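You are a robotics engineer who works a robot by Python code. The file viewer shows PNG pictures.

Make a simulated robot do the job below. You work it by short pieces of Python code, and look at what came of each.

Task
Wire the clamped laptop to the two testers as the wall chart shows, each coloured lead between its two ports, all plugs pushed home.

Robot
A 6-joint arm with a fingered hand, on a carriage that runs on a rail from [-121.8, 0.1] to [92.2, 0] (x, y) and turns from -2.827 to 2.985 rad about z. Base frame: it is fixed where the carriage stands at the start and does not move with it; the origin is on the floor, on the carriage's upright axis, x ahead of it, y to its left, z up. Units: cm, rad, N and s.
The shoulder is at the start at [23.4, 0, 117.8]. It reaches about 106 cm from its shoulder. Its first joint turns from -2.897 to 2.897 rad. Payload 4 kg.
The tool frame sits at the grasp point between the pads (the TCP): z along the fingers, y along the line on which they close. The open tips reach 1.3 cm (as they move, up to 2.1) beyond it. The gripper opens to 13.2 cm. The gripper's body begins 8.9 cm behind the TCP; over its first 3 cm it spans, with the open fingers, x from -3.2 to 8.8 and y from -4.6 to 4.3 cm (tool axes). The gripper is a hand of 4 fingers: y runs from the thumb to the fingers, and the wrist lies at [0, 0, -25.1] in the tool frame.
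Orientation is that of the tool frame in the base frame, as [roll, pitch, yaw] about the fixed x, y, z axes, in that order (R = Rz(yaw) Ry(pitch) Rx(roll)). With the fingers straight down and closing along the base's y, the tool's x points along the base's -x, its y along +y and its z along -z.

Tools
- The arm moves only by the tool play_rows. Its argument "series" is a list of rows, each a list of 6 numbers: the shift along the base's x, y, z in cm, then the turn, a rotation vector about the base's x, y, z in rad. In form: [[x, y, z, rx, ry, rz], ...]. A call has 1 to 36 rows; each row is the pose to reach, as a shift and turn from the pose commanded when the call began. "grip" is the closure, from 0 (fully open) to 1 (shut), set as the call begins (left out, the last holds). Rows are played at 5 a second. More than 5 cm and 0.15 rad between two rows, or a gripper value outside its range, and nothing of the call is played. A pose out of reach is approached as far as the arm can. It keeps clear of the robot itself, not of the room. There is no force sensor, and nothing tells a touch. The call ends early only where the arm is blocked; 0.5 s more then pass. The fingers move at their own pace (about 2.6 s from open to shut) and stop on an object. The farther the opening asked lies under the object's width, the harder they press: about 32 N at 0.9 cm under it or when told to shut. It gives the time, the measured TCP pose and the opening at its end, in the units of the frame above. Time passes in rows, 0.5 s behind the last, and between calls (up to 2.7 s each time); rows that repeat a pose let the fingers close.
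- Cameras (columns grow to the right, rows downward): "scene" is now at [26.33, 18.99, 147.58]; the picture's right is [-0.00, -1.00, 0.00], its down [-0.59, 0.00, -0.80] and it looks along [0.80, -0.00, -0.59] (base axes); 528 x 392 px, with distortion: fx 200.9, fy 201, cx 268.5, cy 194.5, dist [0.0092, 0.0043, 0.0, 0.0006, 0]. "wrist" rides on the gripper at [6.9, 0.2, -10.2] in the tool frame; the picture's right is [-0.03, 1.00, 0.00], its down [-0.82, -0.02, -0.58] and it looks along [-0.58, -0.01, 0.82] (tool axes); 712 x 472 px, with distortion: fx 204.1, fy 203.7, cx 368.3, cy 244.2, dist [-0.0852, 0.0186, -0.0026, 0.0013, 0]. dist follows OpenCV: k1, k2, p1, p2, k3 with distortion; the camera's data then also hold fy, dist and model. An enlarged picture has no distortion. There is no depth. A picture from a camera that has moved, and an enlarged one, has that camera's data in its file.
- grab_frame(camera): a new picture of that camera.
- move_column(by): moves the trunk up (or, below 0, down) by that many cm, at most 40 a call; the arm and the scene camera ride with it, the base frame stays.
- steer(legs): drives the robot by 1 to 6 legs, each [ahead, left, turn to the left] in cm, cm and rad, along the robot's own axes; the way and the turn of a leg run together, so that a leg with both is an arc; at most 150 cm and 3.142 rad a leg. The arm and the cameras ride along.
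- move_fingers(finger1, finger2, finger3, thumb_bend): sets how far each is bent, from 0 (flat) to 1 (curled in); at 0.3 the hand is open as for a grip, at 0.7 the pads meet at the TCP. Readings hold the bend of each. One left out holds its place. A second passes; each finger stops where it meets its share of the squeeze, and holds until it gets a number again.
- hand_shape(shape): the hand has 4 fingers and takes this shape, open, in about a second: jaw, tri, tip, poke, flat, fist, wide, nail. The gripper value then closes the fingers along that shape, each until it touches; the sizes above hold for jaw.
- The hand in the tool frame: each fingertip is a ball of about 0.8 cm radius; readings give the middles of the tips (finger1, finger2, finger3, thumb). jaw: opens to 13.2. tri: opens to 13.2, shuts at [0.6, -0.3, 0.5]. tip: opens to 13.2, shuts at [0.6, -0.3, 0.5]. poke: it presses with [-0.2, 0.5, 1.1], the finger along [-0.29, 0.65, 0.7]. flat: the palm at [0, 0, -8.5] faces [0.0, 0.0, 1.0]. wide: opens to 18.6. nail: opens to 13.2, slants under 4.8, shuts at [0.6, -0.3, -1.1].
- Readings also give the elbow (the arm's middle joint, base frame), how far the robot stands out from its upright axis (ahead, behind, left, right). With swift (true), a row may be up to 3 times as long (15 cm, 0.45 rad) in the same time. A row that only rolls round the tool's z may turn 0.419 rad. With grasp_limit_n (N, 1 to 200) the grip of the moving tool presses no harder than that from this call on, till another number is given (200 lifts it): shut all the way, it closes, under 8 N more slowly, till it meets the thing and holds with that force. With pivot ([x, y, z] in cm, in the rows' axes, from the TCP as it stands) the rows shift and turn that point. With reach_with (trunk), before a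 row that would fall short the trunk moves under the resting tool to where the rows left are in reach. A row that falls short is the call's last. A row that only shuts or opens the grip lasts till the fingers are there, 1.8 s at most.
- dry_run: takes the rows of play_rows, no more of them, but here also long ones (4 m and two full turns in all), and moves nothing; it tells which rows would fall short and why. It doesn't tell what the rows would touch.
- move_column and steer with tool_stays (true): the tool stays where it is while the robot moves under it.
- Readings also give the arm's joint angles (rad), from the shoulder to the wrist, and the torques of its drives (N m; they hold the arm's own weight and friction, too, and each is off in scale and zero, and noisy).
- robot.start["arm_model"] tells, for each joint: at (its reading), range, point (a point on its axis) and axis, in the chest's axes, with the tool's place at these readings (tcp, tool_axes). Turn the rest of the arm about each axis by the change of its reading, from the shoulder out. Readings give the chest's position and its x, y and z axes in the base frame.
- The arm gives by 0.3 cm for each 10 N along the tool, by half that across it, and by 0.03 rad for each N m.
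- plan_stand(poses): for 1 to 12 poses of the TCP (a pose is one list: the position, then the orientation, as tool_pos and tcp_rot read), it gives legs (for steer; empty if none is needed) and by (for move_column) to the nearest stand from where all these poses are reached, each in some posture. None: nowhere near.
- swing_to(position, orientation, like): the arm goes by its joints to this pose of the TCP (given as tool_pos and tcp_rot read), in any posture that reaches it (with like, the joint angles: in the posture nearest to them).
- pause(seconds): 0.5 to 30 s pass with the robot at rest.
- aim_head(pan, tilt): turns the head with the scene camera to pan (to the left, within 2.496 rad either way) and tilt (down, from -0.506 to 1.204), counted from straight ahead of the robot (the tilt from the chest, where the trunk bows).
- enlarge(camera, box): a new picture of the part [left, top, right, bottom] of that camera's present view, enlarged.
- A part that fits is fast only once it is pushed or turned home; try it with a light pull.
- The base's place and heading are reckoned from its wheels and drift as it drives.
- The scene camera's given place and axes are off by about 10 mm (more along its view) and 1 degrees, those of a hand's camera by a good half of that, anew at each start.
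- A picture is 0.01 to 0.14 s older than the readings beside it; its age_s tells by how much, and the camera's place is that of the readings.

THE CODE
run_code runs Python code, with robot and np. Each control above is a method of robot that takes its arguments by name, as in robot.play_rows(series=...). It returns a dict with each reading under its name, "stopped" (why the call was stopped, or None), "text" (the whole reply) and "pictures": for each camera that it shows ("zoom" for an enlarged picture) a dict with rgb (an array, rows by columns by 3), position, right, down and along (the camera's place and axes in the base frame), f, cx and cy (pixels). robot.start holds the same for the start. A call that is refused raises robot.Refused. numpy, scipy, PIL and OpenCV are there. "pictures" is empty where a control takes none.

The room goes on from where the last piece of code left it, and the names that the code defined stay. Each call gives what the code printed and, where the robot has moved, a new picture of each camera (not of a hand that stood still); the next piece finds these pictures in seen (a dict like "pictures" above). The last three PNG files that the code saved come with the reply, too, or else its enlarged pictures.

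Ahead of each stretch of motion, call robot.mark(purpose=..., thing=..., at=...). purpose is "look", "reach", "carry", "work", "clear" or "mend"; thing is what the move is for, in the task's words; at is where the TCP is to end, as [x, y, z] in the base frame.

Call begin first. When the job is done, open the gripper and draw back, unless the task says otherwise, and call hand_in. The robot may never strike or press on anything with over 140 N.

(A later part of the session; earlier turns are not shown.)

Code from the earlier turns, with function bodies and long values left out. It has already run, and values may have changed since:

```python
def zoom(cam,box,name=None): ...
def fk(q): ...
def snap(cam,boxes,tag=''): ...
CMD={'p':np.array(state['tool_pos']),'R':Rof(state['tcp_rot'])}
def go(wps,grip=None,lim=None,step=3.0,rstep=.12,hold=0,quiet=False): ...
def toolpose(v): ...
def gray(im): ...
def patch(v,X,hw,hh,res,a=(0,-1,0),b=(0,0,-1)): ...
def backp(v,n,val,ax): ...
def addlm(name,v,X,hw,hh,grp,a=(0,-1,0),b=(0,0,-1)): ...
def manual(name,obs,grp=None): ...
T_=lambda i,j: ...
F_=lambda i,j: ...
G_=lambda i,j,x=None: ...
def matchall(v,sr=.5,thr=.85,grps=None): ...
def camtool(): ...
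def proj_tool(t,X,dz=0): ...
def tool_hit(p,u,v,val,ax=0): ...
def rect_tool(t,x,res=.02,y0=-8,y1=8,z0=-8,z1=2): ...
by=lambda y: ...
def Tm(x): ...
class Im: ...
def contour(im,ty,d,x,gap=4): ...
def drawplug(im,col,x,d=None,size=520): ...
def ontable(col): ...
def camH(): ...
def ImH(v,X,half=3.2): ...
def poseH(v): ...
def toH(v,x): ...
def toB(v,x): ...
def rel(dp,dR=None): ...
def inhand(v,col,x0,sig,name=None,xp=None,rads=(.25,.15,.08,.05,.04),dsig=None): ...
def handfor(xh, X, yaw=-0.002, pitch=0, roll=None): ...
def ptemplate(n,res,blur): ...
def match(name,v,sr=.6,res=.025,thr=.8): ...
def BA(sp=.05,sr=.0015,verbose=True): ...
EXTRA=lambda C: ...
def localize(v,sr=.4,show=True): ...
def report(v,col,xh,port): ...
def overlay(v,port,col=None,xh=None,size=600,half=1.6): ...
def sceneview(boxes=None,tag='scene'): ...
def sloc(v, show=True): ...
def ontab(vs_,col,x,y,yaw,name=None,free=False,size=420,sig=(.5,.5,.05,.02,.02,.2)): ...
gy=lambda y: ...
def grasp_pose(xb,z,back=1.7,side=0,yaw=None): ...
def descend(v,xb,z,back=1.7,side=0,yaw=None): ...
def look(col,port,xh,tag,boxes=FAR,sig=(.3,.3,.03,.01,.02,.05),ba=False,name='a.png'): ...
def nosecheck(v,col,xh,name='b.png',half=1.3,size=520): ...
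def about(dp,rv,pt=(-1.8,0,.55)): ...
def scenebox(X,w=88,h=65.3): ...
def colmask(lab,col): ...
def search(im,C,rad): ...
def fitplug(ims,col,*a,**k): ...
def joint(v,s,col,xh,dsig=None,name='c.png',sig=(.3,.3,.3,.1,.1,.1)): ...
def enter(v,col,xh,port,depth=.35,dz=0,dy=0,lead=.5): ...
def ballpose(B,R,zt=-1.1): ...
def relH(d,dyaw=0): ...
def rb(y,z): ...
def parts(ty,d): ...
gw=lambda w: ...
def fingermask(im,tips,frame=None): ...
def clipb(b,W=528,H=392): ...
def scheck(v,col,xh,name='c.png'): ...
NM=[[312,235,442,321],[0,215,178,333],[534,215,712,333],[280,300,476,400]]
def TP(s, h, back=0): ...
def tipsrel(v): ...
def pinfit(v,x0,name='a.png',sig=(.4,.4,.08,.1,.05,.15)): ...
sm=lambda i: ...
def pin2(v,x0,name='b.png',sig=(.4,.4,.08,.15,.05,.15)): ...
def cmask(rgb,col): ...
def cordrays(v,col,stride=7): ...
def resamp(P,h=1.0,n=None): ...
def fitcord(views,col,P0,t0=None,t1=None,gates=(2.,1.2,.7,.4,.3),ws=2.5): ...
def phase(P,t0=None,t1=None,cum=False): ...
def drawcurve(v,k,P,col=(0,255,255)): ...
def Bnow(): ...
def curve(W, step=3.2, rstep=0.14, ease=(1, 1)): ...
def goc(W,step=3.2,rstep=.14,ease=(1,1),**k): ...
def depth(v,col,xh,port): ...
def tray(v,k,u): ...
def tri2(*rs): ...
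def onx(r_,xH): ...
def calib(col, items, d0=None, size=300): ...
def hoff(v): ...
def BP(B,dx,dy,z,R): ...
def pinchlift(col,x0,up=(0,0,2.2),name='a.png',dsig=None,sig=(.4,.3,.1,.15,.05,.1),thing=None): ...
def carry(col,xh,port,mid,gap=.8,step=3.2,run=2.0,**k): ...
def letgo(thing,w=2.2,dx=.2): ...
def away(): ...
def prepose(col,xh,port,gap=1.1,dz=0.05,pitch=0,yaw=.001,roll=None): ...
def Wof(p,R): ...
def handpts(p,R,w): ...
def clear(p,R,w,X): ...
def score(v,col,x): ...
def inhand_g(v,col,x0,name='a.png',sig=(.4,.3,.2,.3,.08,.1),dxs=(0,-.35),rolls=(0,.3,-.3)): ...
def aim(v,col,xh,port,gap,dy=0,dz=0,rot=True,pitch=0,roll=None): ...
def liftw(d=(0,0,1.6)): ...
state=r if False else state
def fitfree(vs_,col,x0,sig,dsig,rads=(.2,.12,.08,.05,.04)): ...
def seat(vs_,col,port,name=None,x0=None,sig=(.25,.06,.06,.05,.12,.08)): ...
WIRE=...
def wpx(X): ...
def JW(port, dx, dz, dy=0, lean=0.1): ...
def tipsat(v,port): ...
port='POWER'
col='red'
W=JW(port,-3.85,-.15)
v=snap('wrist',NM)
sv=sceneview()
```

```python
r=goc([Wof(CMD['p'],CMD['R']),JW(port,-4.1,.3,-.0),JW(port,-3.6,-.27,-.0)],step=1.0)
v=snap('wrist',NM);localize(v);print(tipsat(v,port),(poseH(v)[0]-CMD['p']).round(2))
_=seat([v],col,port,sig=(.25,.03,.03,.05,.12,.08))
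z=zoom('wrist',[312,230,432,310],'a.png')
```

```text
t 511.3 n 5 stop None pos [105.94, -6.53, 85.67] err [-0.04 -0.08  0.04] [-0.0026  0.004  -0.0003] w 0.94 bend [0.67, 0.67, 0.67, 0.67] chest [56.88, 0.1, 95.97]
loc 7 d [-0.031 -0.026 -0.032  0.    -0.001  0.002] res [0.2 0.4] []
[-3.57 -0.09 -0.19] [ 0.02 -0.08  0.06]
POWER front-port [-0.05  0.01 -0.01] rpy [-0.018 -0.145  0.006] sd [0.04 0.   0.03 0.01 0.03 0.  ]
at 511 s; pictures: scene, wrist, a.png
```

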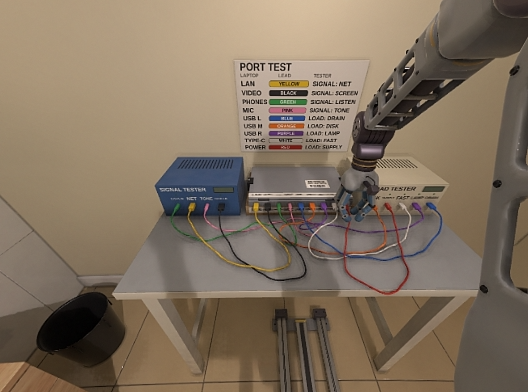

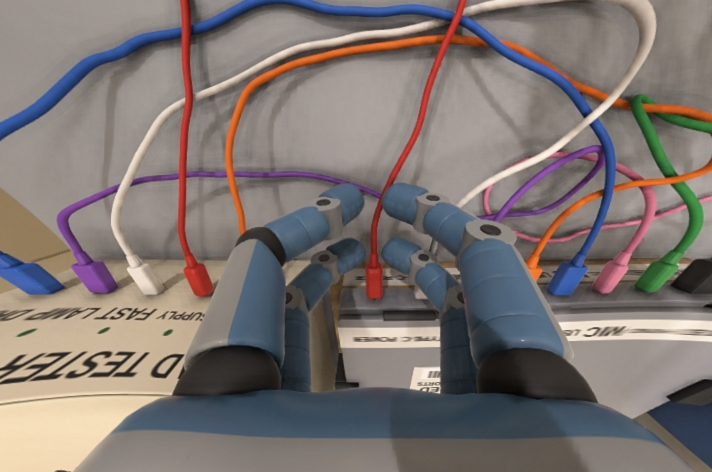

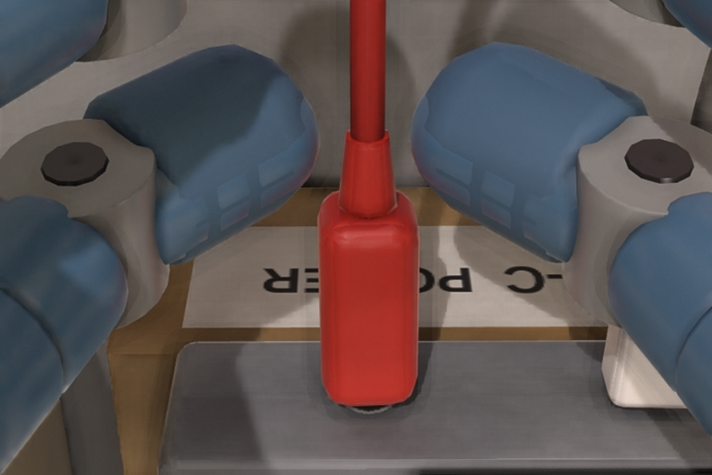

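```python
robot.mark(purpose='work',thing='red plug in POWER',at=list((CMD['p']+[.95,.05,.2]).round(1)))
r=go([rel([.3,.06,-.15])+(.35,),rel([.65,.06,-.05])+(.2,),rel([.95,.06,.22])+(.2,)],grip=gw(.3),hold=1)
print(state['fingertips'])
v=snap('wrist',NM);localize(v);print(tipsat(v,port),(poseH(v)[0]-CMD['p']).round(2))
_=seat([v],col,port,sig=(.25,.03,.03,.05,.12,.08))
z=zoom('wrist',[312,230,432,310],'a.png')
```

```text
t 513.2 n 7 stop None pos [106.79, -6.39, 85.81] err [-0.14 -0.   -0.04] [-0.0026  0.004  -0.0003] w 0.33 bend [0.69, 0.67, 0.67, 0.69] chest [56.88, 0.1, 95.97]
[[1.72, 0.86, 0.52], [-1.78, 1.28, 0.58], [-1.83, -1.15, 0.61], [1.93, -0.86, 0.52]]
loc 15 d [ 0.035 -0.002  0.046  0.    -0.002 -0.001] res [0.4 1.2] []
[-2.7   0.08 -0.14] [-0.04 -0.04  0.  ]
POWER front-port [-0.01  0.01 -0.02] rpy [-0.032 -0.137 -0.01 ] sd [0.02 0.01 0.02 0.03 0.03 0.  ]
at 513 s; pictures: scene, wrist, a.png
```

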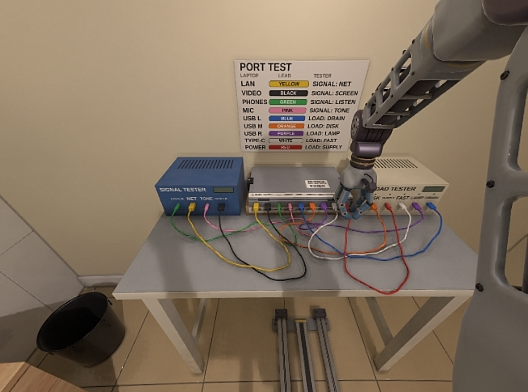

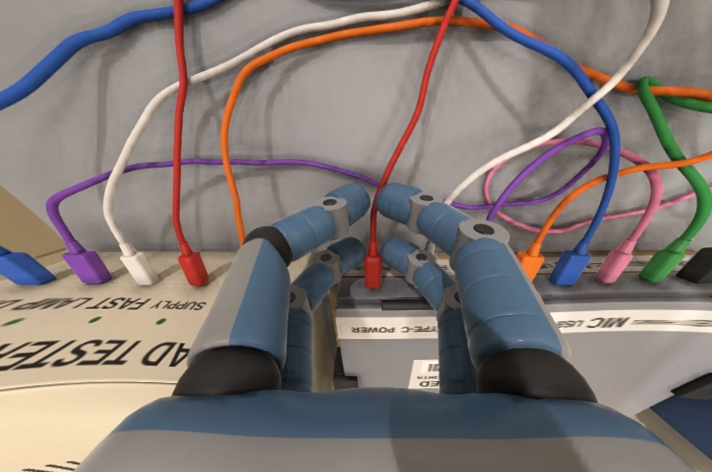

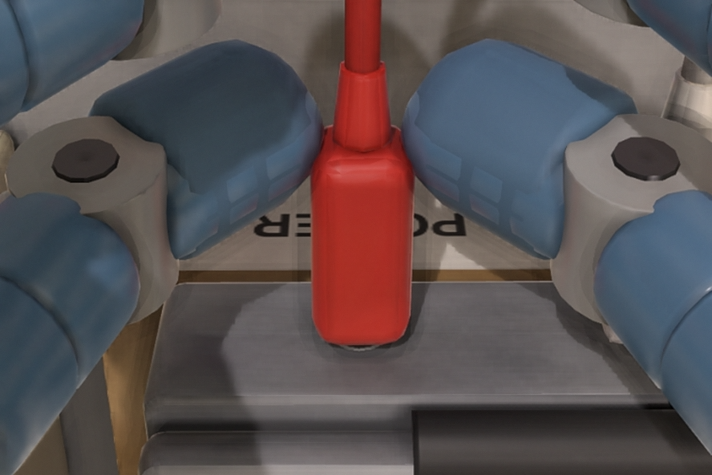

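```python
r=go([rel([.6,-.03,.33])],step=.22,hold=1)
print(state['fingertips'])
v=snap('wrist',NM);localize(v);print(tipsat(v,port),(poseH(v)[0]-CMD['p']).round(2))
_=seat([v],col,port,sig=(.25,.03,.03,.05,.12,.08))
z=zoom('wrist',[312,230,432,310],'a.png')
```

```text
t 514.8 n 5 stop None pos [107.22, -6.41, 86.06] err [-0.31  0.01 -0.12] [-0.0026  0.006  -0.0003] w 0.32 bend [0.69, 0.68, 0.68, 0.69] chest [56.87, 0.1, 95.97]
[[1.72, 0.86, 0.52], [-1.79, 1.13, 0.56], [-1.78, -1.06, 0.57], [1.93, -0.86, 0.52]]
loc 15 d [ 0.031  0.04   0.036  0.    -0.001  0.001] res [0.4 1.1] []
[-2.23  0.13  0.2 ] [-0.16  0.07 -0.01]
POWER front-port [ 0.04  0.03 -0.01] rpy [-0.024 -0.032 -0.038] sd [0.03 0.01 0.03 0.02 0.03 0.01]
at 515 s; pictures: scene, wrist, a.png
```

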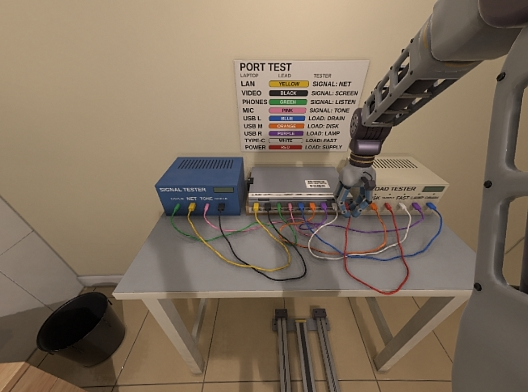

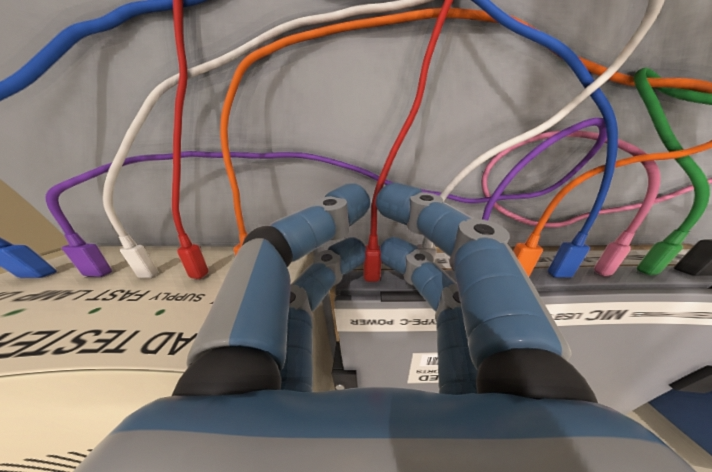

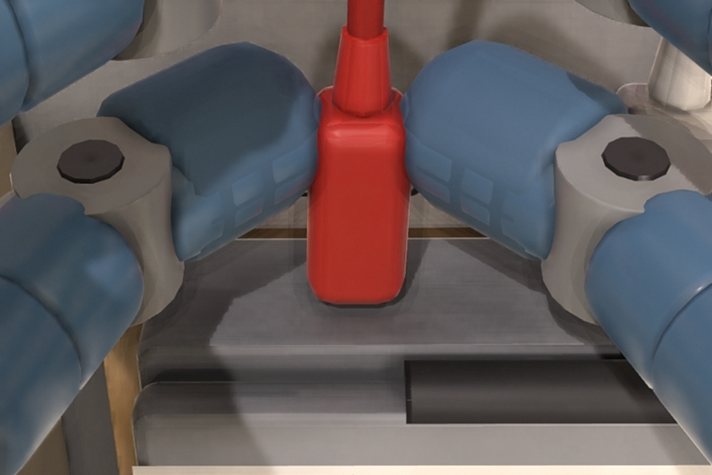

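```python
r=go([rel([.5,-.1,.03])],step=.25,hold=1)
print(state['fingertips'])
v=snap('wrist',NM);localize(v);print(tipsat(v,port),(poseH(v)[0]-CMD['p']).round(2))
_=seat([v],col,port,sig=(.25,.03,.03,.05,.12,.08))
z=zoom('wrist',[312,225,432,305],'a.png')
```

```text
t 515.8 n 4 stop None pos [107.78, -6.55, 86.02] err [-0.25 -0.03 -0.19] [ 0.0026  0.009  -0.0029] w 0.31 bend [0.69, 0.68, 0.68, 0.69] chest [56.86, 0.11, 95.98]
[[1.72, 0.86, 0.52], [-1.79, 1.13, 0.56], [-1.82, -1.08, 0.47], [1.93, -0.86, 0.52]]
loc 15 d [-0.018 -0.013 -0.017 -0.    -0.001 -0.   ] res [0.4 1.1] []
[-1.85 -0.04  0.23] [-0.3   0.   -0.05]
POWER front-port [ 0.08 -0.01  0.  ] rpy [-0.032 -0.104 -0.016] sd [0.04 0.01 0.03 0.02 0.06 0.  ]
at 516 s; pictures: scene, wrist, a.png
```

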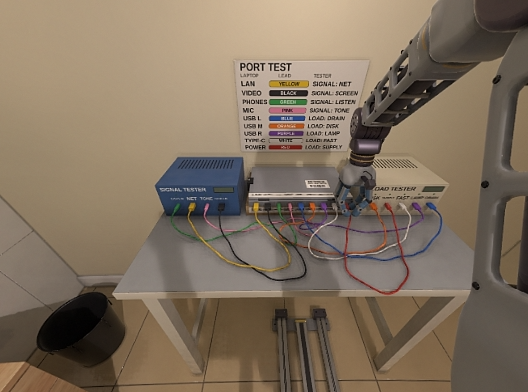

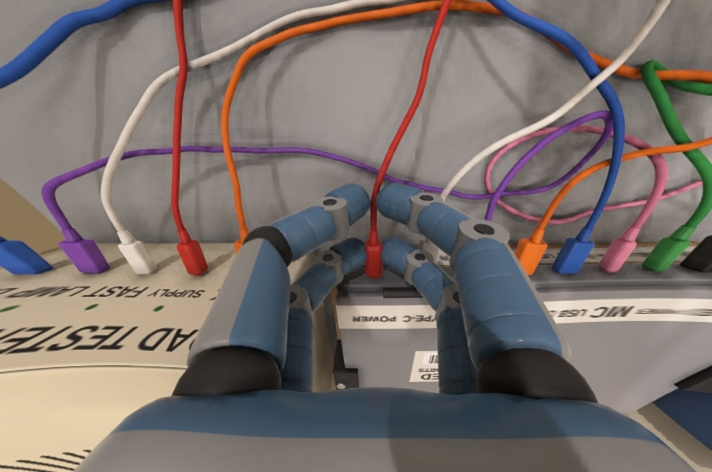

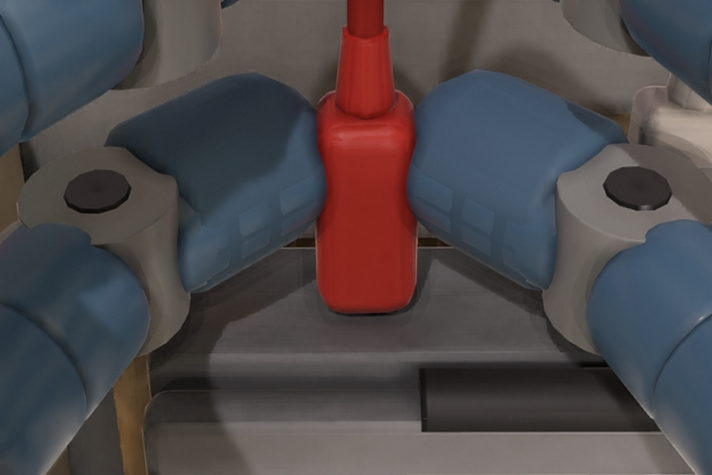

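```python
robot.mark(purpose='clear',thing='red plug in POWER',at=list((CMD['p']+[-1,0,2]).round(1)))
r=go([rel([-.25,0,0.05])],grip=gw(1.7),hold=2)
print(state['fingertips'])
port='DISK';col='orange'
W=JW(port,-4.3,1.7,.1)
W0=Wof(CMD['p'],CMD['R'])
W1=np.array(W0)+[-.15,0,1.0,0,0,0];W2=np.array(W0)+[-1.3,-1.5,2.3,0,0,0]
robot.mark(purpose='reach',thing='orange plug in DISK',at=list(np.round(ballpose(np.array(JW(port,-3.75,-.2)[:3]),CMD['R'])[0],1)))
r=goc([W0,W1,W2,JW(port,-4.3,2.4,2.2),W],step=1.8)
print(state['fingertips'])
v=snap('wrist',NM);localize(v);print(tipsat(v,port),(poseH(v)[0]-CMD['p']).round(2))
_=seat([v],col,port,sig=(.25,.03,.03,.05,.12,.08))
sv=sceneview();sloc(sv)
for n in ('USBL','USBM','USBR','TYPEC','POWER'): _=seat([sv],WIRE[n],n,sig=(.25,.03,.03,.05,.12,.08))
z=zoom('scene',[290,188,356,237],'b.png')
z=zoom('wrist',[312,225,432,305],'a.png')
```

```text
t 516.9 n 3 stop None pos [107.75, -6.54, 86.1] err [-0.03 -0.02 -0.16] [-0.0036  0.003  -0.0032] w 1.76 bend [0.65, 0.68, 0.68, 0.65] chest [56.88, 0.1, 95.97]
[[1.82, 1.55, 0.54], [-1.75, 1.27, 0.32], [-1.83, -1.29, 0.29], [1.89, -1.63, 0.45]]
t 519.3 n 9 stop None pos [105.23, -15.29, 87.44] err [-0.04 -0.04 -0.16] [-0.0016  0.003  -0.0034] w 1.67 bend [0.65, 0.65, 0.65, 0.65] chest [56.88, 0.1, 95.97]
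[[1.82, 1.55, 0.54], [-1.75, 1.61, 0.5], [-1.79, -1.59, 0.51], [1.89, -1.63, 0.45]]
loc 19 d [ 0.035 -0.02   0.056 -0.    -0.002 -0.001] res [0.5 0.9] []
[-4.3   0.09  1.64] [ 0.03 -0.01 -0.06]
DISK front-port [-0.13  0.02  0.05] rpy [ 0.003 -0.082 -0.042] sd [0.02 0.01 0.02 0.01 0.02 0.  ]
loc 57 d [ 0.018 -0.003 -0.    -0.    -0.    -0.   ] res [0.2 0.5] []
USBL front-port [-0.06  0.01 -0.  ] rpy [ 0.006  0.006 -0.022] sd [0.05 0.01 0.03 0.02 0.05 0.01]
USBM front-port [-0.02  0.02 -0.01] rpy [-0.011  0.016 -0.038] sd [0.04 0.01 0.03 0.02 0.01 0.01]
USBR front-port [-0.02  0.01 -0.  ] rpy [0.007 0.016 0.004] sd [0.04 0.02 0.03 0.02 0.01 0.01]
TYPEC front-port [ 0.06  0.01 -0.  ] rpy [ 0.02  -0.059 -0.005] sd [0.04 0.02 0.03 0.04 0.05 0.02]
POWER front-port [-0.01 -0.01  0.  ] rpy [-0.015  0.032 -0.006] sd [0.04 0.02 0.03 0.04 0.02 0.01]
at 519 s; pictures: scene, wrist, b.png, a.png
```

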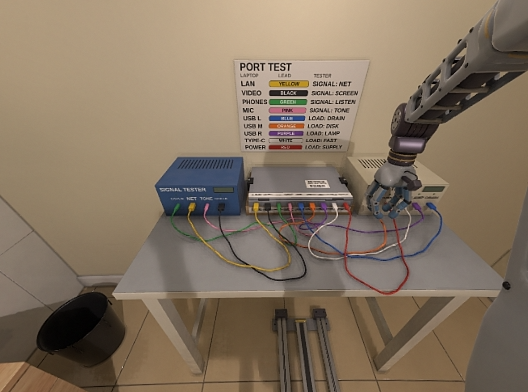

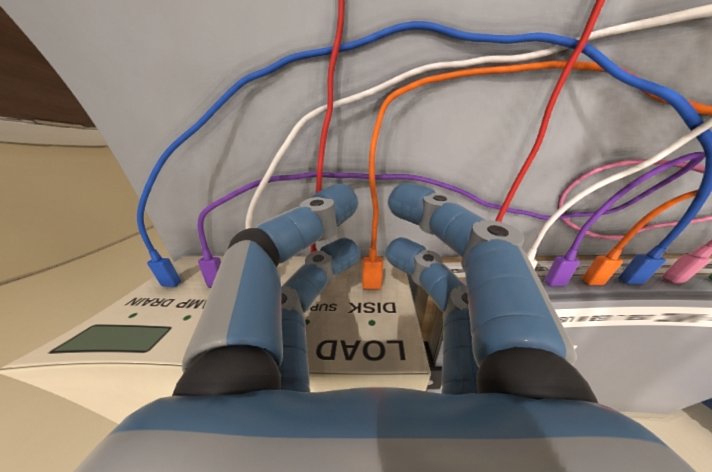

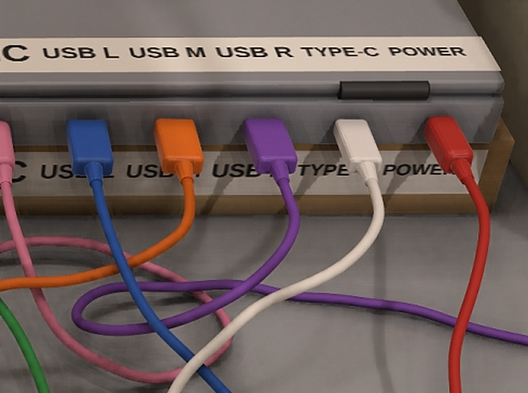

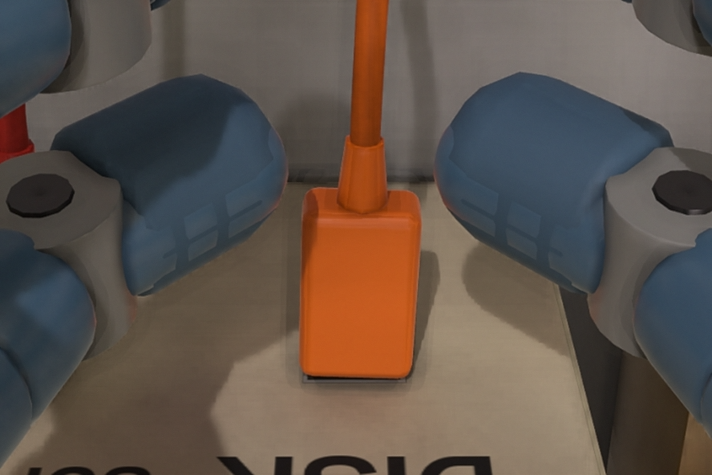

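```python
r=goc([Wof(CMD['p'],CMD['R']),JW(port,-4.1,.3,.14),JW(port,-3.65,-.17,.14)],step=1.0,grip=gw(.9))
v=snap('wrist',NM);localize(v);print(tipsat(v,port),(poseH(v)[0]-CMD['p']).round(2))
_=seat([v],col,port,sig=(.25,.03,.03,.05,.12,.08))
z=zoom('wrist',[312,230,432,310],'a.png')
```

```text
t 520.8 n 5 stop None pos [105.73, -15.24, 85.56] err [-0.19 -0.03 -0.17] [-0.0036  0.003  -0.0032] w 0.95 bend [0.68, 0.66, 0.67, 0.67] chest [56.88, 0.1, 95.97]
loc 6 d [ 0.055 -0.043  0.001  0.001 -0.001  0.   ] res [0.5 0.7] []
[-3.76  0.23 -0.12] [-0.16 -0.02  0.02]
DISK front-port [-0.17  0.02  0.06] rpy [-0.001 -0.111 -0.032] sd [0.02 0.01 0.02 0.01 0.01 0.  ]
at 521 s; pictures: scene, wrist, a.png
```

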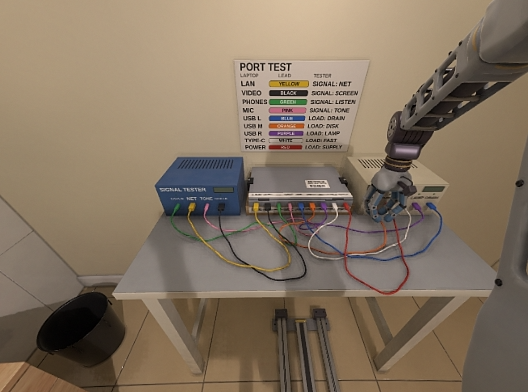

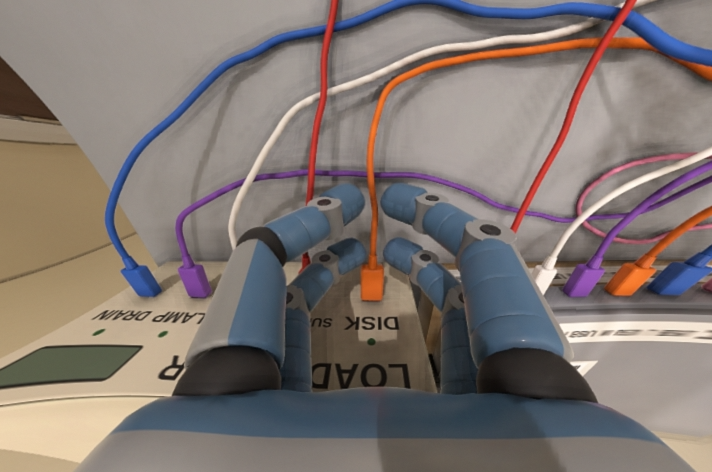

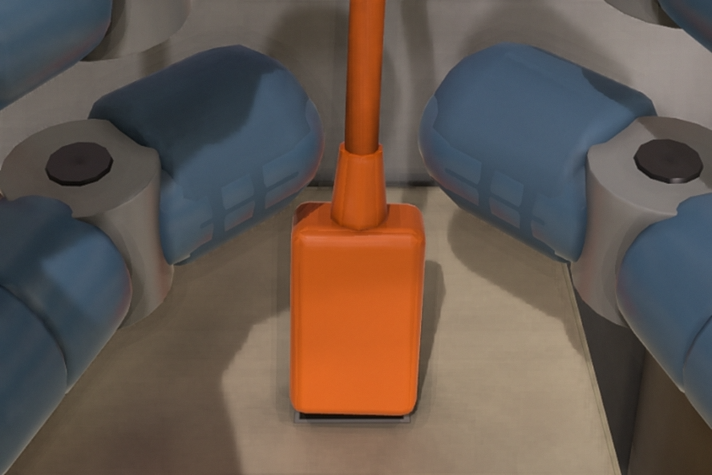

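```python
robot.mark(purpose='work',thing='orange plug in DISK',at=list((CMD['p']+[1.0,-.15,.35]).round(1)))
r=go([rel([.4,-.08,-.05])+(.4,),rel([.8,-.12,.05])+(.22,),rel([1.0,-.15,.35])+(.18,)],grip=gw(.58),hold=1)
print(state['fingertips'])
v=snap('wrist',NM);localize(v);print(tipsat(v,port),(poseH(v)[0]-CMD['p']).round(2))
_=seat([v],col,port,sig=(.25,.03,.03,.05,.12,.08))
z=zoom('wrist',[312,230,432,310],'a.png')
```

```text
t 523.0 n 8 stop None pos [106.9, -15.38, 85.93] err [-0.02 -0.02 -0.15] [-0.0036  0.003  -0.0032] w 0.53 bend [0.69, 0.66, 0.66, 0.69] chest [56.88, 0.1, 95.97]
[[1.93, 1.04, 0.49], [-1.85, 1.33, 0.57], [-1.8, -1.41, 0.52], [1.93, -1.12, 0.64]]
loc 16 d [ 0.092  0.094 -0.006 -0.002 -0.     0.   ] res [0.4 1.2] []
[-2.56 -0.11  0.09] [ 0.07 -0.06 -0.04]
DISK front-port [-0.08 -0.01  0.06] rpy [ 0.011 -0.068  0.01 ] sd [0.02 0.01 0.02 0.01 0.01 0.  ]
at 523 s; pictures: scene, wrist, a.png
```

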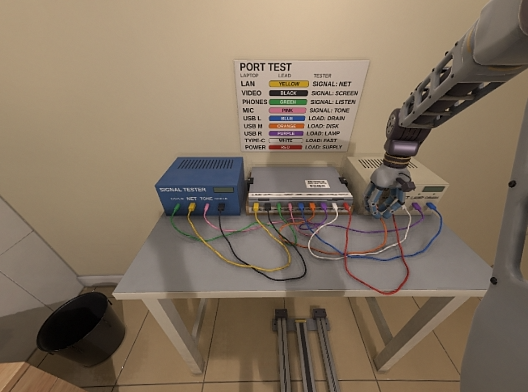

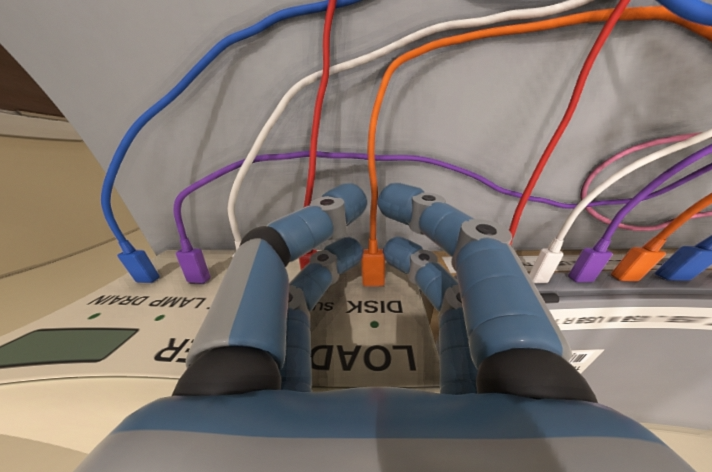

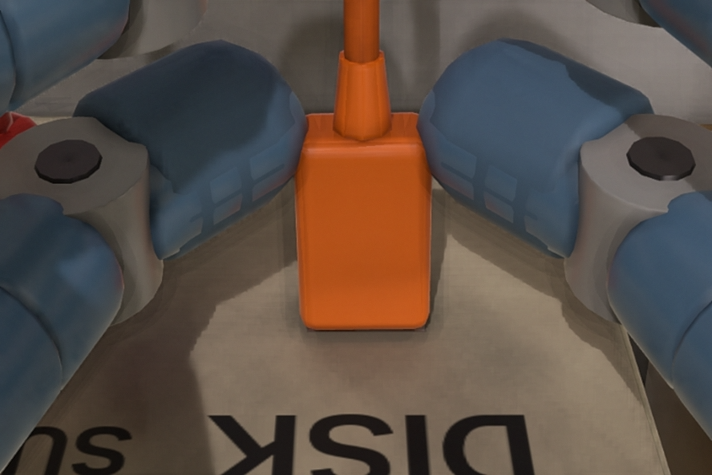

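```python
r=go([rel([.42,.04,.08])],step=.21,hold=1)
v=snap('wrist',NM);localize(v);print(tipsat(v,port),(poseH(v)[0]-CMD['p']).round(2))
_=seat([v],col,port,sig=(.25,.03,.03,.05,.12,.08))
robot.mark(purpose='clear',thing='orange plug in DISK',at=list((CMD['p']+[-1,0,2]).round(1)))
r=go([rel([-.25,0,0.0])],grip=gw(2.0),hold=2)
print(state['fingertips'])
port='SUPPLY';col='red'
W=JW(port,-4.3,1.7,.1)
W0=Wof(CMD['p'],CMD['R'])
W1=np.array(W0)+[-.35,0,1.0,0,0,0];W2=np.array(W0)+[-1.4,-1.5,2.3,0,0,0]
robot.mark(purpose='reach',thing='red plug in SUPPLY',at=list(np.round(ballpose(np.array(JW(port,-3.75,-.2)[:3]),CMD['R'])[0],1)))
r=goc([W0,W1,W2,W],step=1.6)
print(state['fingertips'])
v=snap('wrist',NM);localize(v);print(tipsat(v,port),(poseH(v)[0]-CMD['p']).round(2))
_=seat([v],col,port,sig=(.25,.03,.03,.05,.12,.08))
z=zoom('wrist',[292,225,452,332],'a.png')
```

```text
t 524.3 n 4 stop None pos [107.01, -15.33, 86.11] err [-0.33 -0.01 -0.05] [-0.0036  0.005  -0.0032] w 0.52 bend [0.69, 0.67, 0.66, 0.69] chest [56.86, 0.1, 95.97]
loc 17 d [ 0.038 -0.026 -0.065 -0.    -0.    -0.001] res [0.5 7. ] []
[-2.41 -0.05  0.24] [-0.17 -0.03  0.04]
DISK front-port [-0.03 -0.01  0.05] rpy [ 0.022 -0.007 -0.01 ] sd [0.02 0.01 0.02 0.01 0.01 0.  ]
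t 525.5 n 3 stop None pos [107.16, -15.19, 86.01] err [ 0.07  0.13 -0.15] [-0.0036  0.003  -0.0032] w 2.13 bend [0.64, 0.67, 0.66, 0.64] chest [56.88, 0.1, 95.97]
[[1.78, 1.84, 0.45], [-1.79, 1.43, 0.33], [-1.84, -1.5, 0.27], [1.82, -1.76, 0.49]]
t 527.2 n 7 stop None pos [105.18, -19.74, 87.56] err [-0.1   0.11 -0.04] [-0.0016  0.003  -0.0034] w 2.03 bend [0.64, 0.64, 0.64, 0.64] chest [56.88, 0.1, 95.97]
[[1.78, 1.84, 0.45], [-1.8, 1.79, 0.47], [-1.77, -1.77, 0.46], [1.82, -1.76, 0.49]]
loc 18 d [ 0.039 -0.004 -0.075 -0.001 -0.002 -0.001] res [0.5 1.5] []
[-4.35  0.17  1.82] [-0.04  0.07  0.08]
SUPPLY front-port [-0.03  0.02 -0.01] rpy [ 0.059 -0.088 -0.051] sd [0.03 0.01 0.02 0.02 0.02 0.  ]
at 527 s; pictures: scene, wrist, a.png
```

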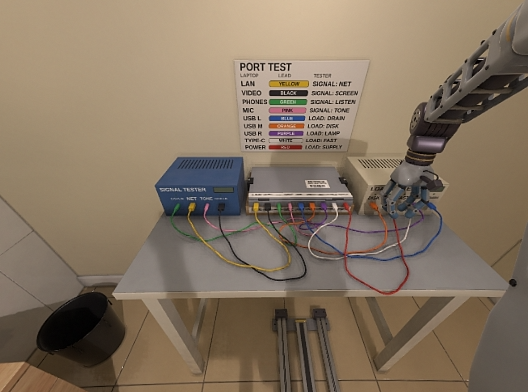

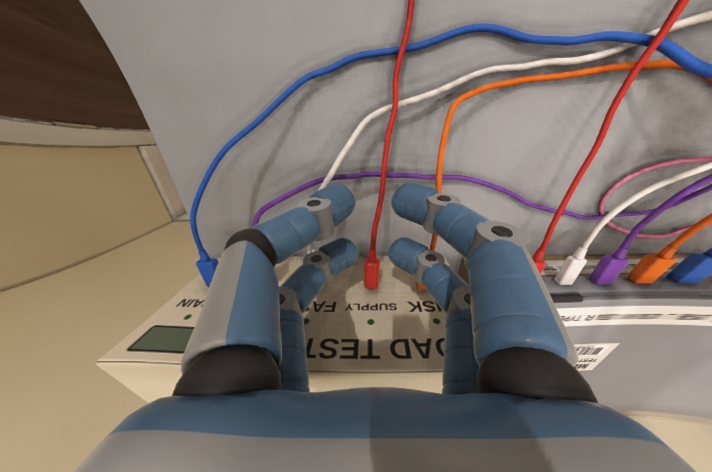

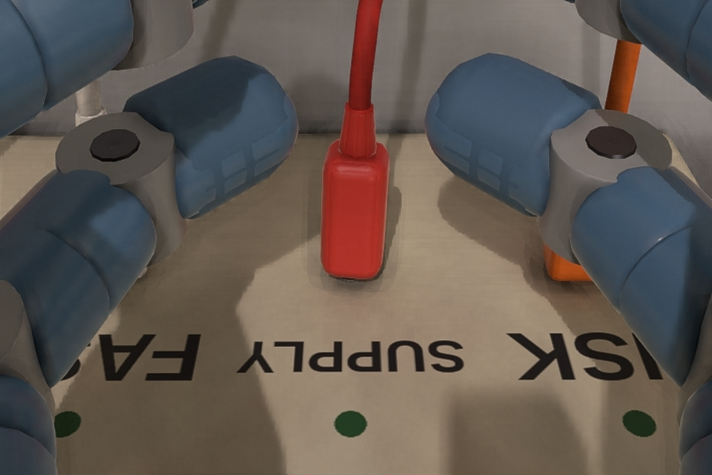

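```python
r=goc([Wof(CMD['p'],CMD['R']),JW(port,-3.1,.7,.1),JW(port,-2.6,-.25,.08)],step=1.0,grip=gw(1.65))
v=snap('wrist',NM);localize(v);print(tipsat(v,port),(poseH(v)[0]-CMD['p']).round(2))
_=seat([v],col,port,sig=(.25,.03,.03,.05,.12,.08))
z=zoom('wrist',[312,230,432,310],'a.png')
```

```text
t 528.6 n 5 stop None pos [106.86, -19.88, 85.65] err [-0.12 -0.01 -0.  ] [-0.0016  0.003  -0.0034] w 1.54 bend [0.65, 0.65, 0.65, 0.66] chest [56.88, 0.1, 95.97]
loc 13 d [-0.002  0.023 -0.031 -0.    -0.     0.   ] res [0.6 1. ] []
[-2.59  0.12 -0.18] [-0.02 -0.    0.03]
SUPPLY front-port [-0.01  0.03 -0.01] rpy [ 0.075 -0.12  -0.046] sd [0.02 0.01 0.02 0.02 0.03 0.  ]
at 529 s; pictures: scene, wrist, a.png
```

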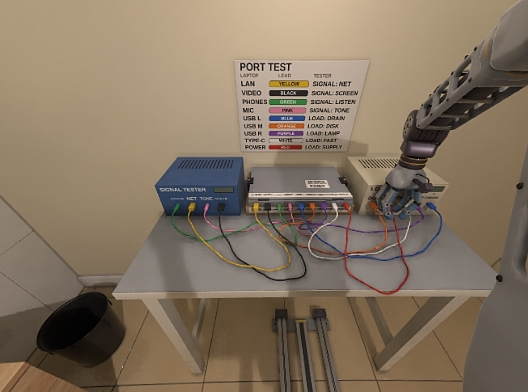

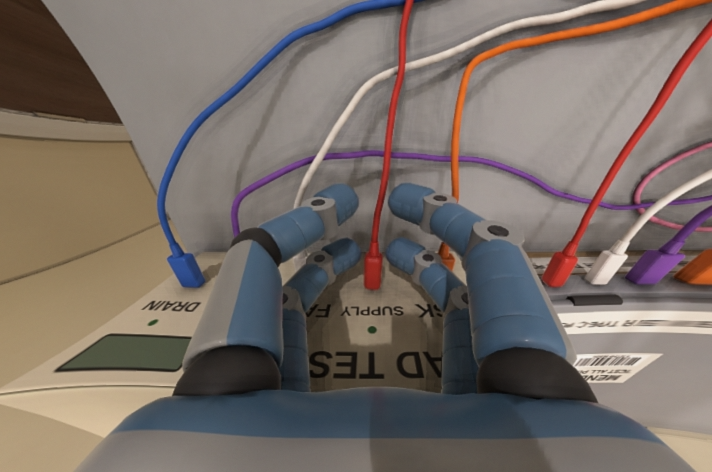

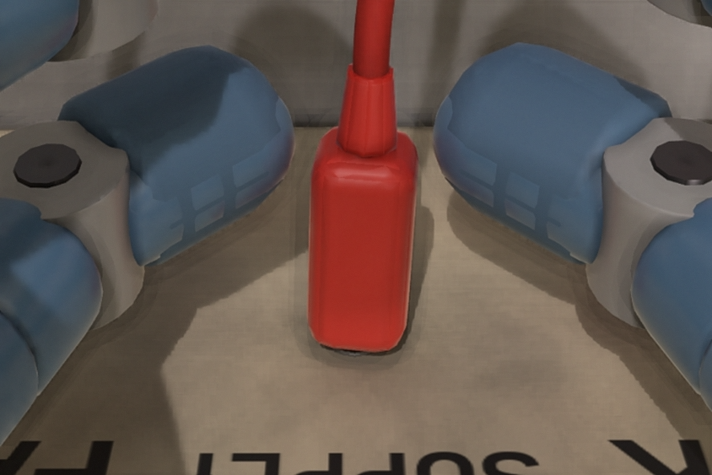

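```python
robot.mark(purpose='work',thing='red plug in SUPPLY',at=list((CMD['p']+[.6,-.1,.28]).round(1)))
r=go([rel([.0,0,-.03]),rel([.05,0,-.03]),rel([.1,0,-.03]),rel([.65,-.1,.28])+(.2,)],grip=gw(.3),hold=1)
print(state['fingertips'])
v=snap('wrist',NM);localize(v);print(tipsat(v,port),(poseH(v)[0]-CMD['p']).round(2))
_=seat([v],col,port,sig=(.25,.03,.03,.05,.12,.08))
z=zoom('wrist',[312,230,432,310],'a.png')
```

```text
t 531.2 n 8 stop None pos [107.53, -20.03, 85.84] err [-0.1  -0.06 -0.09] [-0.0016  0.005  -0.0034] w 0.43 bend [0.69, 0.67, 0.67, 0.69] chest [56.88, 0.1, 95.97]
[[1.81, 0.92, 0.55], [-1.76, 1.15, 0.61], [-1.8, -1.24, 0.62], [1.9, -0.97, 0.53]]
loc 15 d [-0.132 -0.043  0.184  0.     0.001  0.   ] res [0.7 1.4] []
[-2.05 -0.11 -0.05] [-0.06 -0.04  0.04]
SUPPLY front-port [ 0.09 -0.01 -0.01] rpy [ 0.018 -0.131  0.013] sd [0.02 0.01 0.02 0.02 0.03 0.  ]
at 531 s; pictures: scene, wrist, a.png
```

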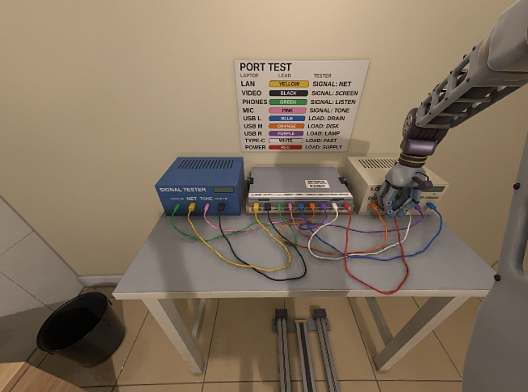

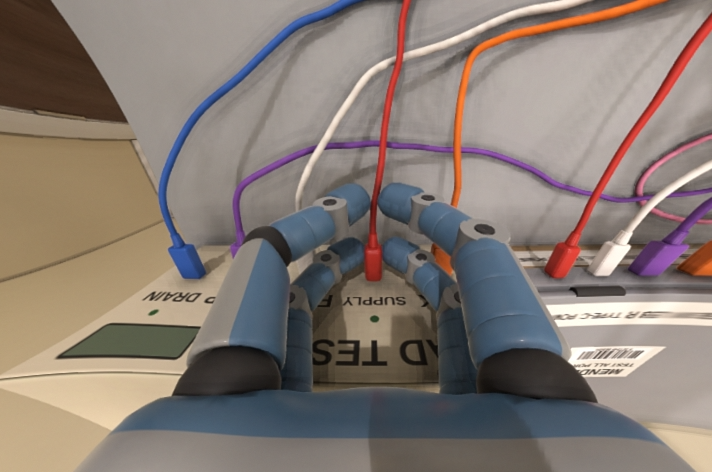

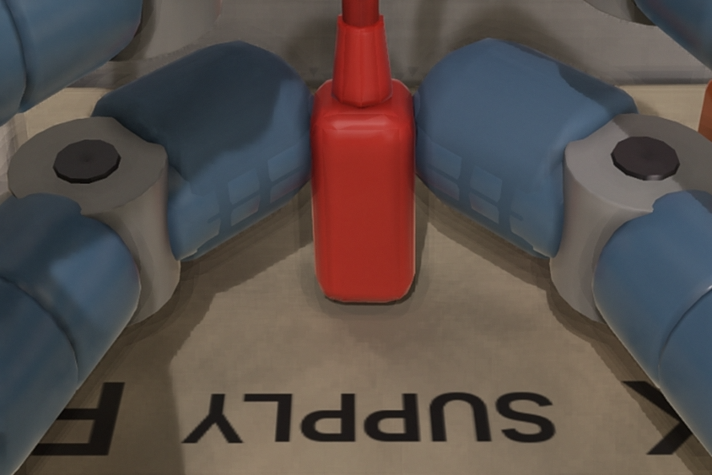

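```python
r=go([rel([.33,.05,.2])],step=.2,hold=1)
v=snap('wrist',NM);localize(v);print(tipsat(v,port),(poseH(v)[0]-CMD['p']).round(2))
_=seat([v],col,port,sig=(.25,.03,.03,.05,.12,.08))
z=zoom('wrist',[312,225,432,305],'b.png')
robot.mark(purpose='clear',thing='red plug in SUPPLY',at=list((CMD['p']+[-1,0,2]).round(1)))
r=go([rel([-.25,0,0.0])],grip=gw(2.05),hold=2)
print(state['fingertips'])
port='LAMP';col='purple'
W=JW(port,-3.3,1.8,.05)
W0=Wof(CMD['p'],CMD['R'])
W1=np.array(W0)+[-.25,0,1.1,0,0,0];W2=np.array(W0)+[-1.1,-1.7,2.5,0,0,0]
robot.mark(purpose='reach',thing='purple plug in LAMP',at=list(np.round(ballpose(np.array(JW(port,-2.6,-.2)[:3]),CMD['R'])[0],1)))
r=goc([W0,W1,W2,JW(port,-3.4,2.6,2.0),W],step=1.8)
print(state['fingertips'])
v=snap('wrist',NM);localize(v);print(tipsat(v,port),(poseH(v)[0]-CMD['p']).round(2))
_=seat([v],col,port,sig=(.25,.03,.03,.05,.12,.08))
sv=sceneview();sloc(sv)
for n in ('TYPEC','POWER','DISK','SUPPLY'): _=seat([sv],WIRE[n],n,sig=(.25,.03,.03,.05,.12,.08))
z=zoom('wrist',[292,225,452,332],'a.png')
```

```text
t 532.4 n 3 stop None pos [107.76, -19.86, 85.91] err [-0.2   0.06 -0.22] [ 0.0006  0.006  -0.0007] w 0.4 bend [0.69, 0.68, 0.67, 0.68] chest [56.87, 0.1, 95.97]
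loc 15 d [-0.023  0.026 -0.095 -0.002  0.     0.001] res [0.6 1.8] []
[-1.69 -0.16  0.09] [-0.09 -0.06 -0.03]
SUPPLY front-port [ 0.08 -0.01 -0.01] rpy [ 0.025 -0.115  0.011] sd [0.02 0.01 0.02 0.01 0.03 0.  ]
t 533.5 n 3 stop None pos [107.72, -19.82, 86.19] err [0.01 0.1  0.06] [-0.0016  0.002  -0.0014] w 2.17 bend [0.64, 0.64, 0.64, 0.63] chest [56.88, 0.1, 95.97]
[[1.84, 1.83, 0.51], [-1.77, 1.83, 0.46], [-1.85, -1.82, 0.4], [1.98, -1.84, 0.46]]
t 535.8 n 9 stop None pos [106.28, -28.98, 87.56] err [ 0.01  0.13 -0.14] [ 0.0006  0.002  -0.0027] w 2.17 bend [0.64, 0.64, 0.64, 0.63] chest [56.88, 0.1, 95.97]
[[1.84, 1.83, 0.51], [-1.77, 1.83, 0.46], [-1.85, -1.82, 0.4], [1.98, -1.84, 0.46]]
loc 13 d [-0.031 -0.047 -0.007  0.    -0.001  0.001] res [0.3 0.7] []
[-3.19  0.01  1.86] [ 0.09 -0.04 -0.01]
LAMP front-port [-0.12  0.02  0.04] rpy [-0.003 -0.091 -0.05 ] sd [0.02 0.01 0.03 0.01 0.03 0.  ]
loc 61 d [ 0.008 -0.004  0.001 -0.    -0.     0.   ] res [0.2 0.7] []
TYPEC front-port [ 0.02  0.01 -0.  ] rpy [ 0.005  0.015 -0.046] sd [0.04 0.02 0.03 0.03 0.03 0.01]
POWER front-port [-0.02 -0.   -0.  ] rpy [-0.016  0.036 -0.004] sd [0.05 0.02 0.03 0.04 0.02 0.01]
DISK front-port [-0.02  0.02 -0.01] rpy [0.028 0.019 0.004] sd [0.03 0.02 0.02 0.02 0.01 0.01]
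SUPPLY front-port [ 0.03 -0.01  0.01] rpy [ 0.005 -0.     0.015] sd [0.04 0.02 0.02 0.04 0.02 0.02]
at 536 s; pictures: scene, wrist, b.png, a.png
```

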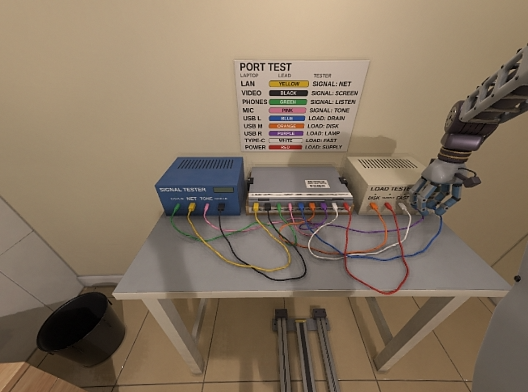

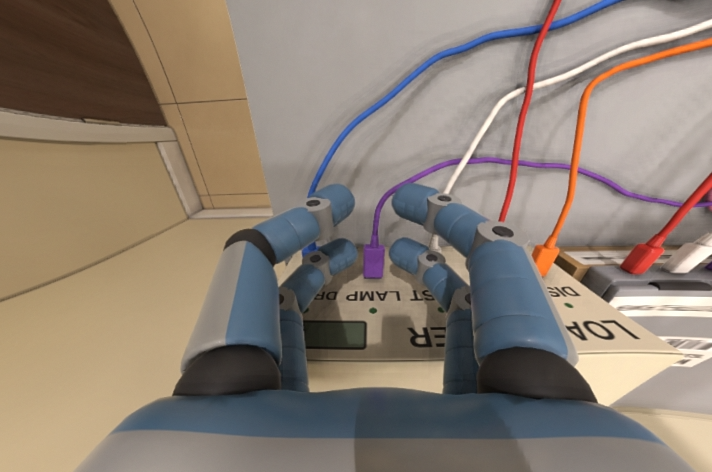

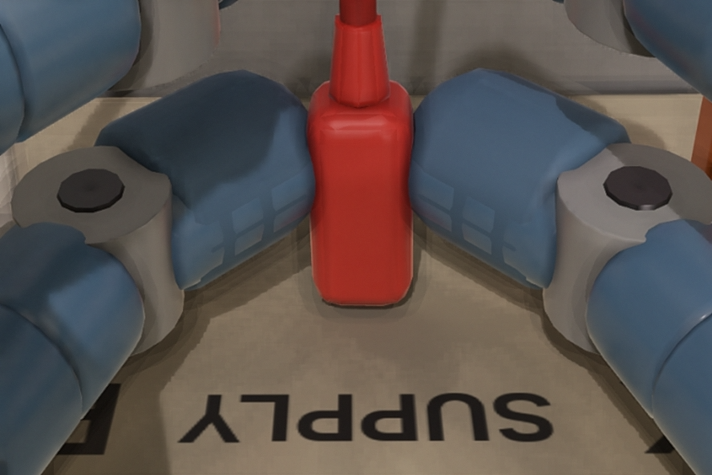

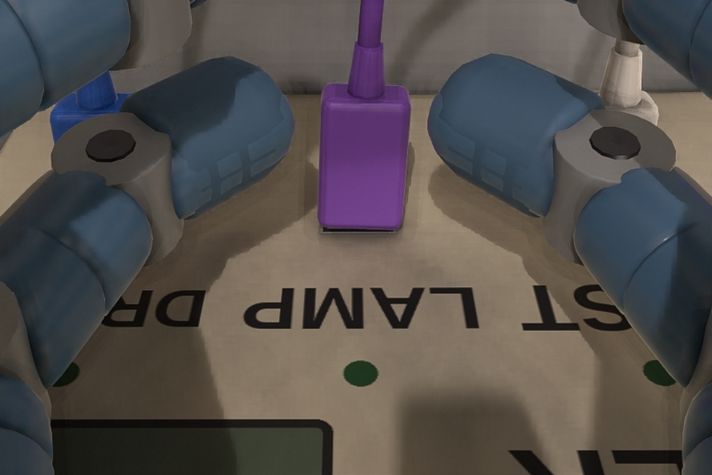

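```python
r=goc([Wof(CMD['p'],CMD['R']),JW(port,-2.85,.6,.14),JW(port,-2.65,-.2,.16)],step=1.0)
v=snap('wrist',NM);localize(v);print(tipsat(v,port),(poseH(v)[0]-CMD['p']).round(2))
_=seat([v],col,port,sig=(.25,.03,.03,.05,.12,.08))
z=zoom('wrist',[312,230,432,310],'a.png')
```

```text
t 537.0 n 5 stop None pos [106.86, -28.99, 85.72] err [-0.06  0.01  0.02] [ 0.0006  0.002  -0.0027] w 2.17 bend [0.64, 0.64, 0.64, 0.63] chest [56.88, 0.1, 95.97]
loc 11 d [-0.016  0.124  0.142 -0.001 -0.001  0.001] res [0.2 0.5] []
[-2.63  0.12 -0.06] [ 0.   -0.04  0.07]
LAMP front-port [-0.15  0.02  0.07] rpy [-0.002 -0.112 -0.05 ] sd [0.01 0.   0.01 0.01 0.01 0.  ]
at 537 s; pictures: scene, wrist, a.png
```

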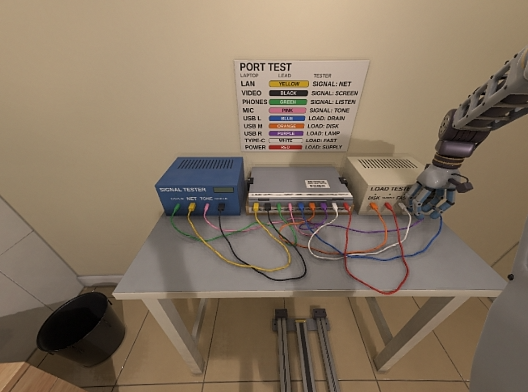

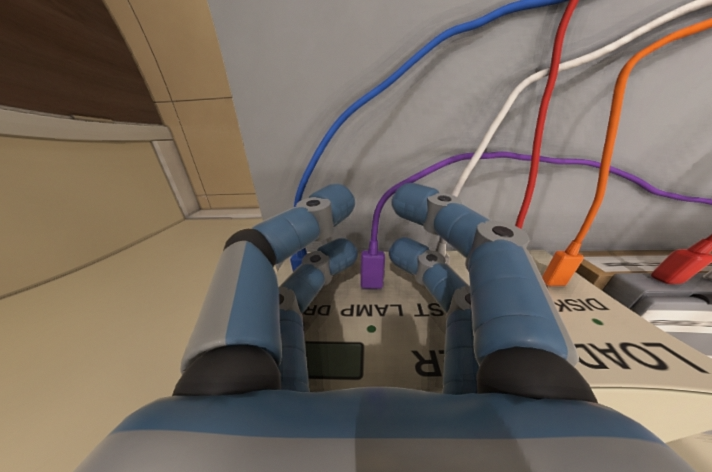

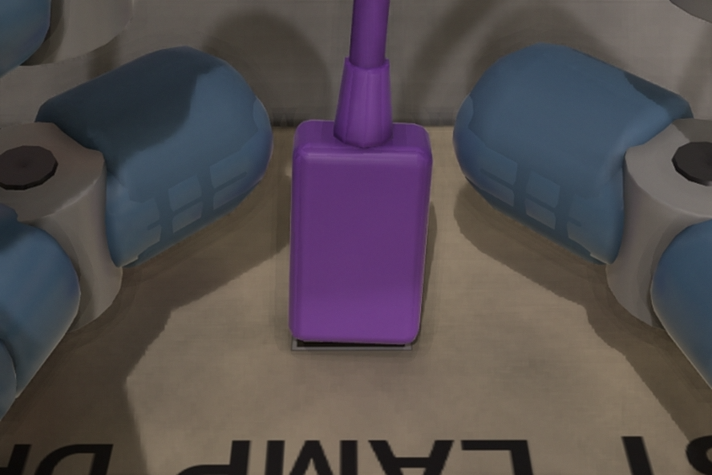

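```python
robot.mark(purpose='work',thing='purple plug in LAMP',at=list((CMD['p']+[.85,-.12,.22]).round(1)))
r=go([rel([.05,0,-.06]),rel([.08,0,-.1]),rel([.1,0,-.1]),rel([.12,0,-.1]),rel([.9,-.12,.22])+(.22,)],grip=gw(.58),hold=1)
print(state['fingertips'])
v=snap('wrist',NM);localize(v);print(tipsat(v,port),(poseH(v)[0]-CMD['p']).round(2))
_=seat([v],col,port,sig=(.25,.03,.03,.05,.12,.08))
z=zoom('wrist',[312,230,432,310],'a.png')
```

```text
t 542.6 n 9 stop None pos [107.55, -29.07, 85.98] err [-0.27  0.05  0.06] [ 0.0006  0.004  -0.0027] w 0.57 bend [0.68, 0.66, 0.66, 0.68] chest [56.87, 0.1, 95.97]
[[1.77, 1.12, 0.48], [-1.78, 1.41, 0.61], [-1.84, -1.39, 0.56], [1.74, -1.07, 0.49]]
loc 9 d [-0.049 -0.045 -0.06   0.    -0.001 -0.   ] res [0.2 0.5] []
[-1.9   0.02 -0.01] [-0.15 -0.02  0.05]
LAMP front-port [-0.12  0.01  0.07] rpy [-0.011 -0.102 -0.027] sd [0.02 0.01 0.02 0.01 0.02 0.  ]
at 543 s; pictures: scene, wrist, a.png
```

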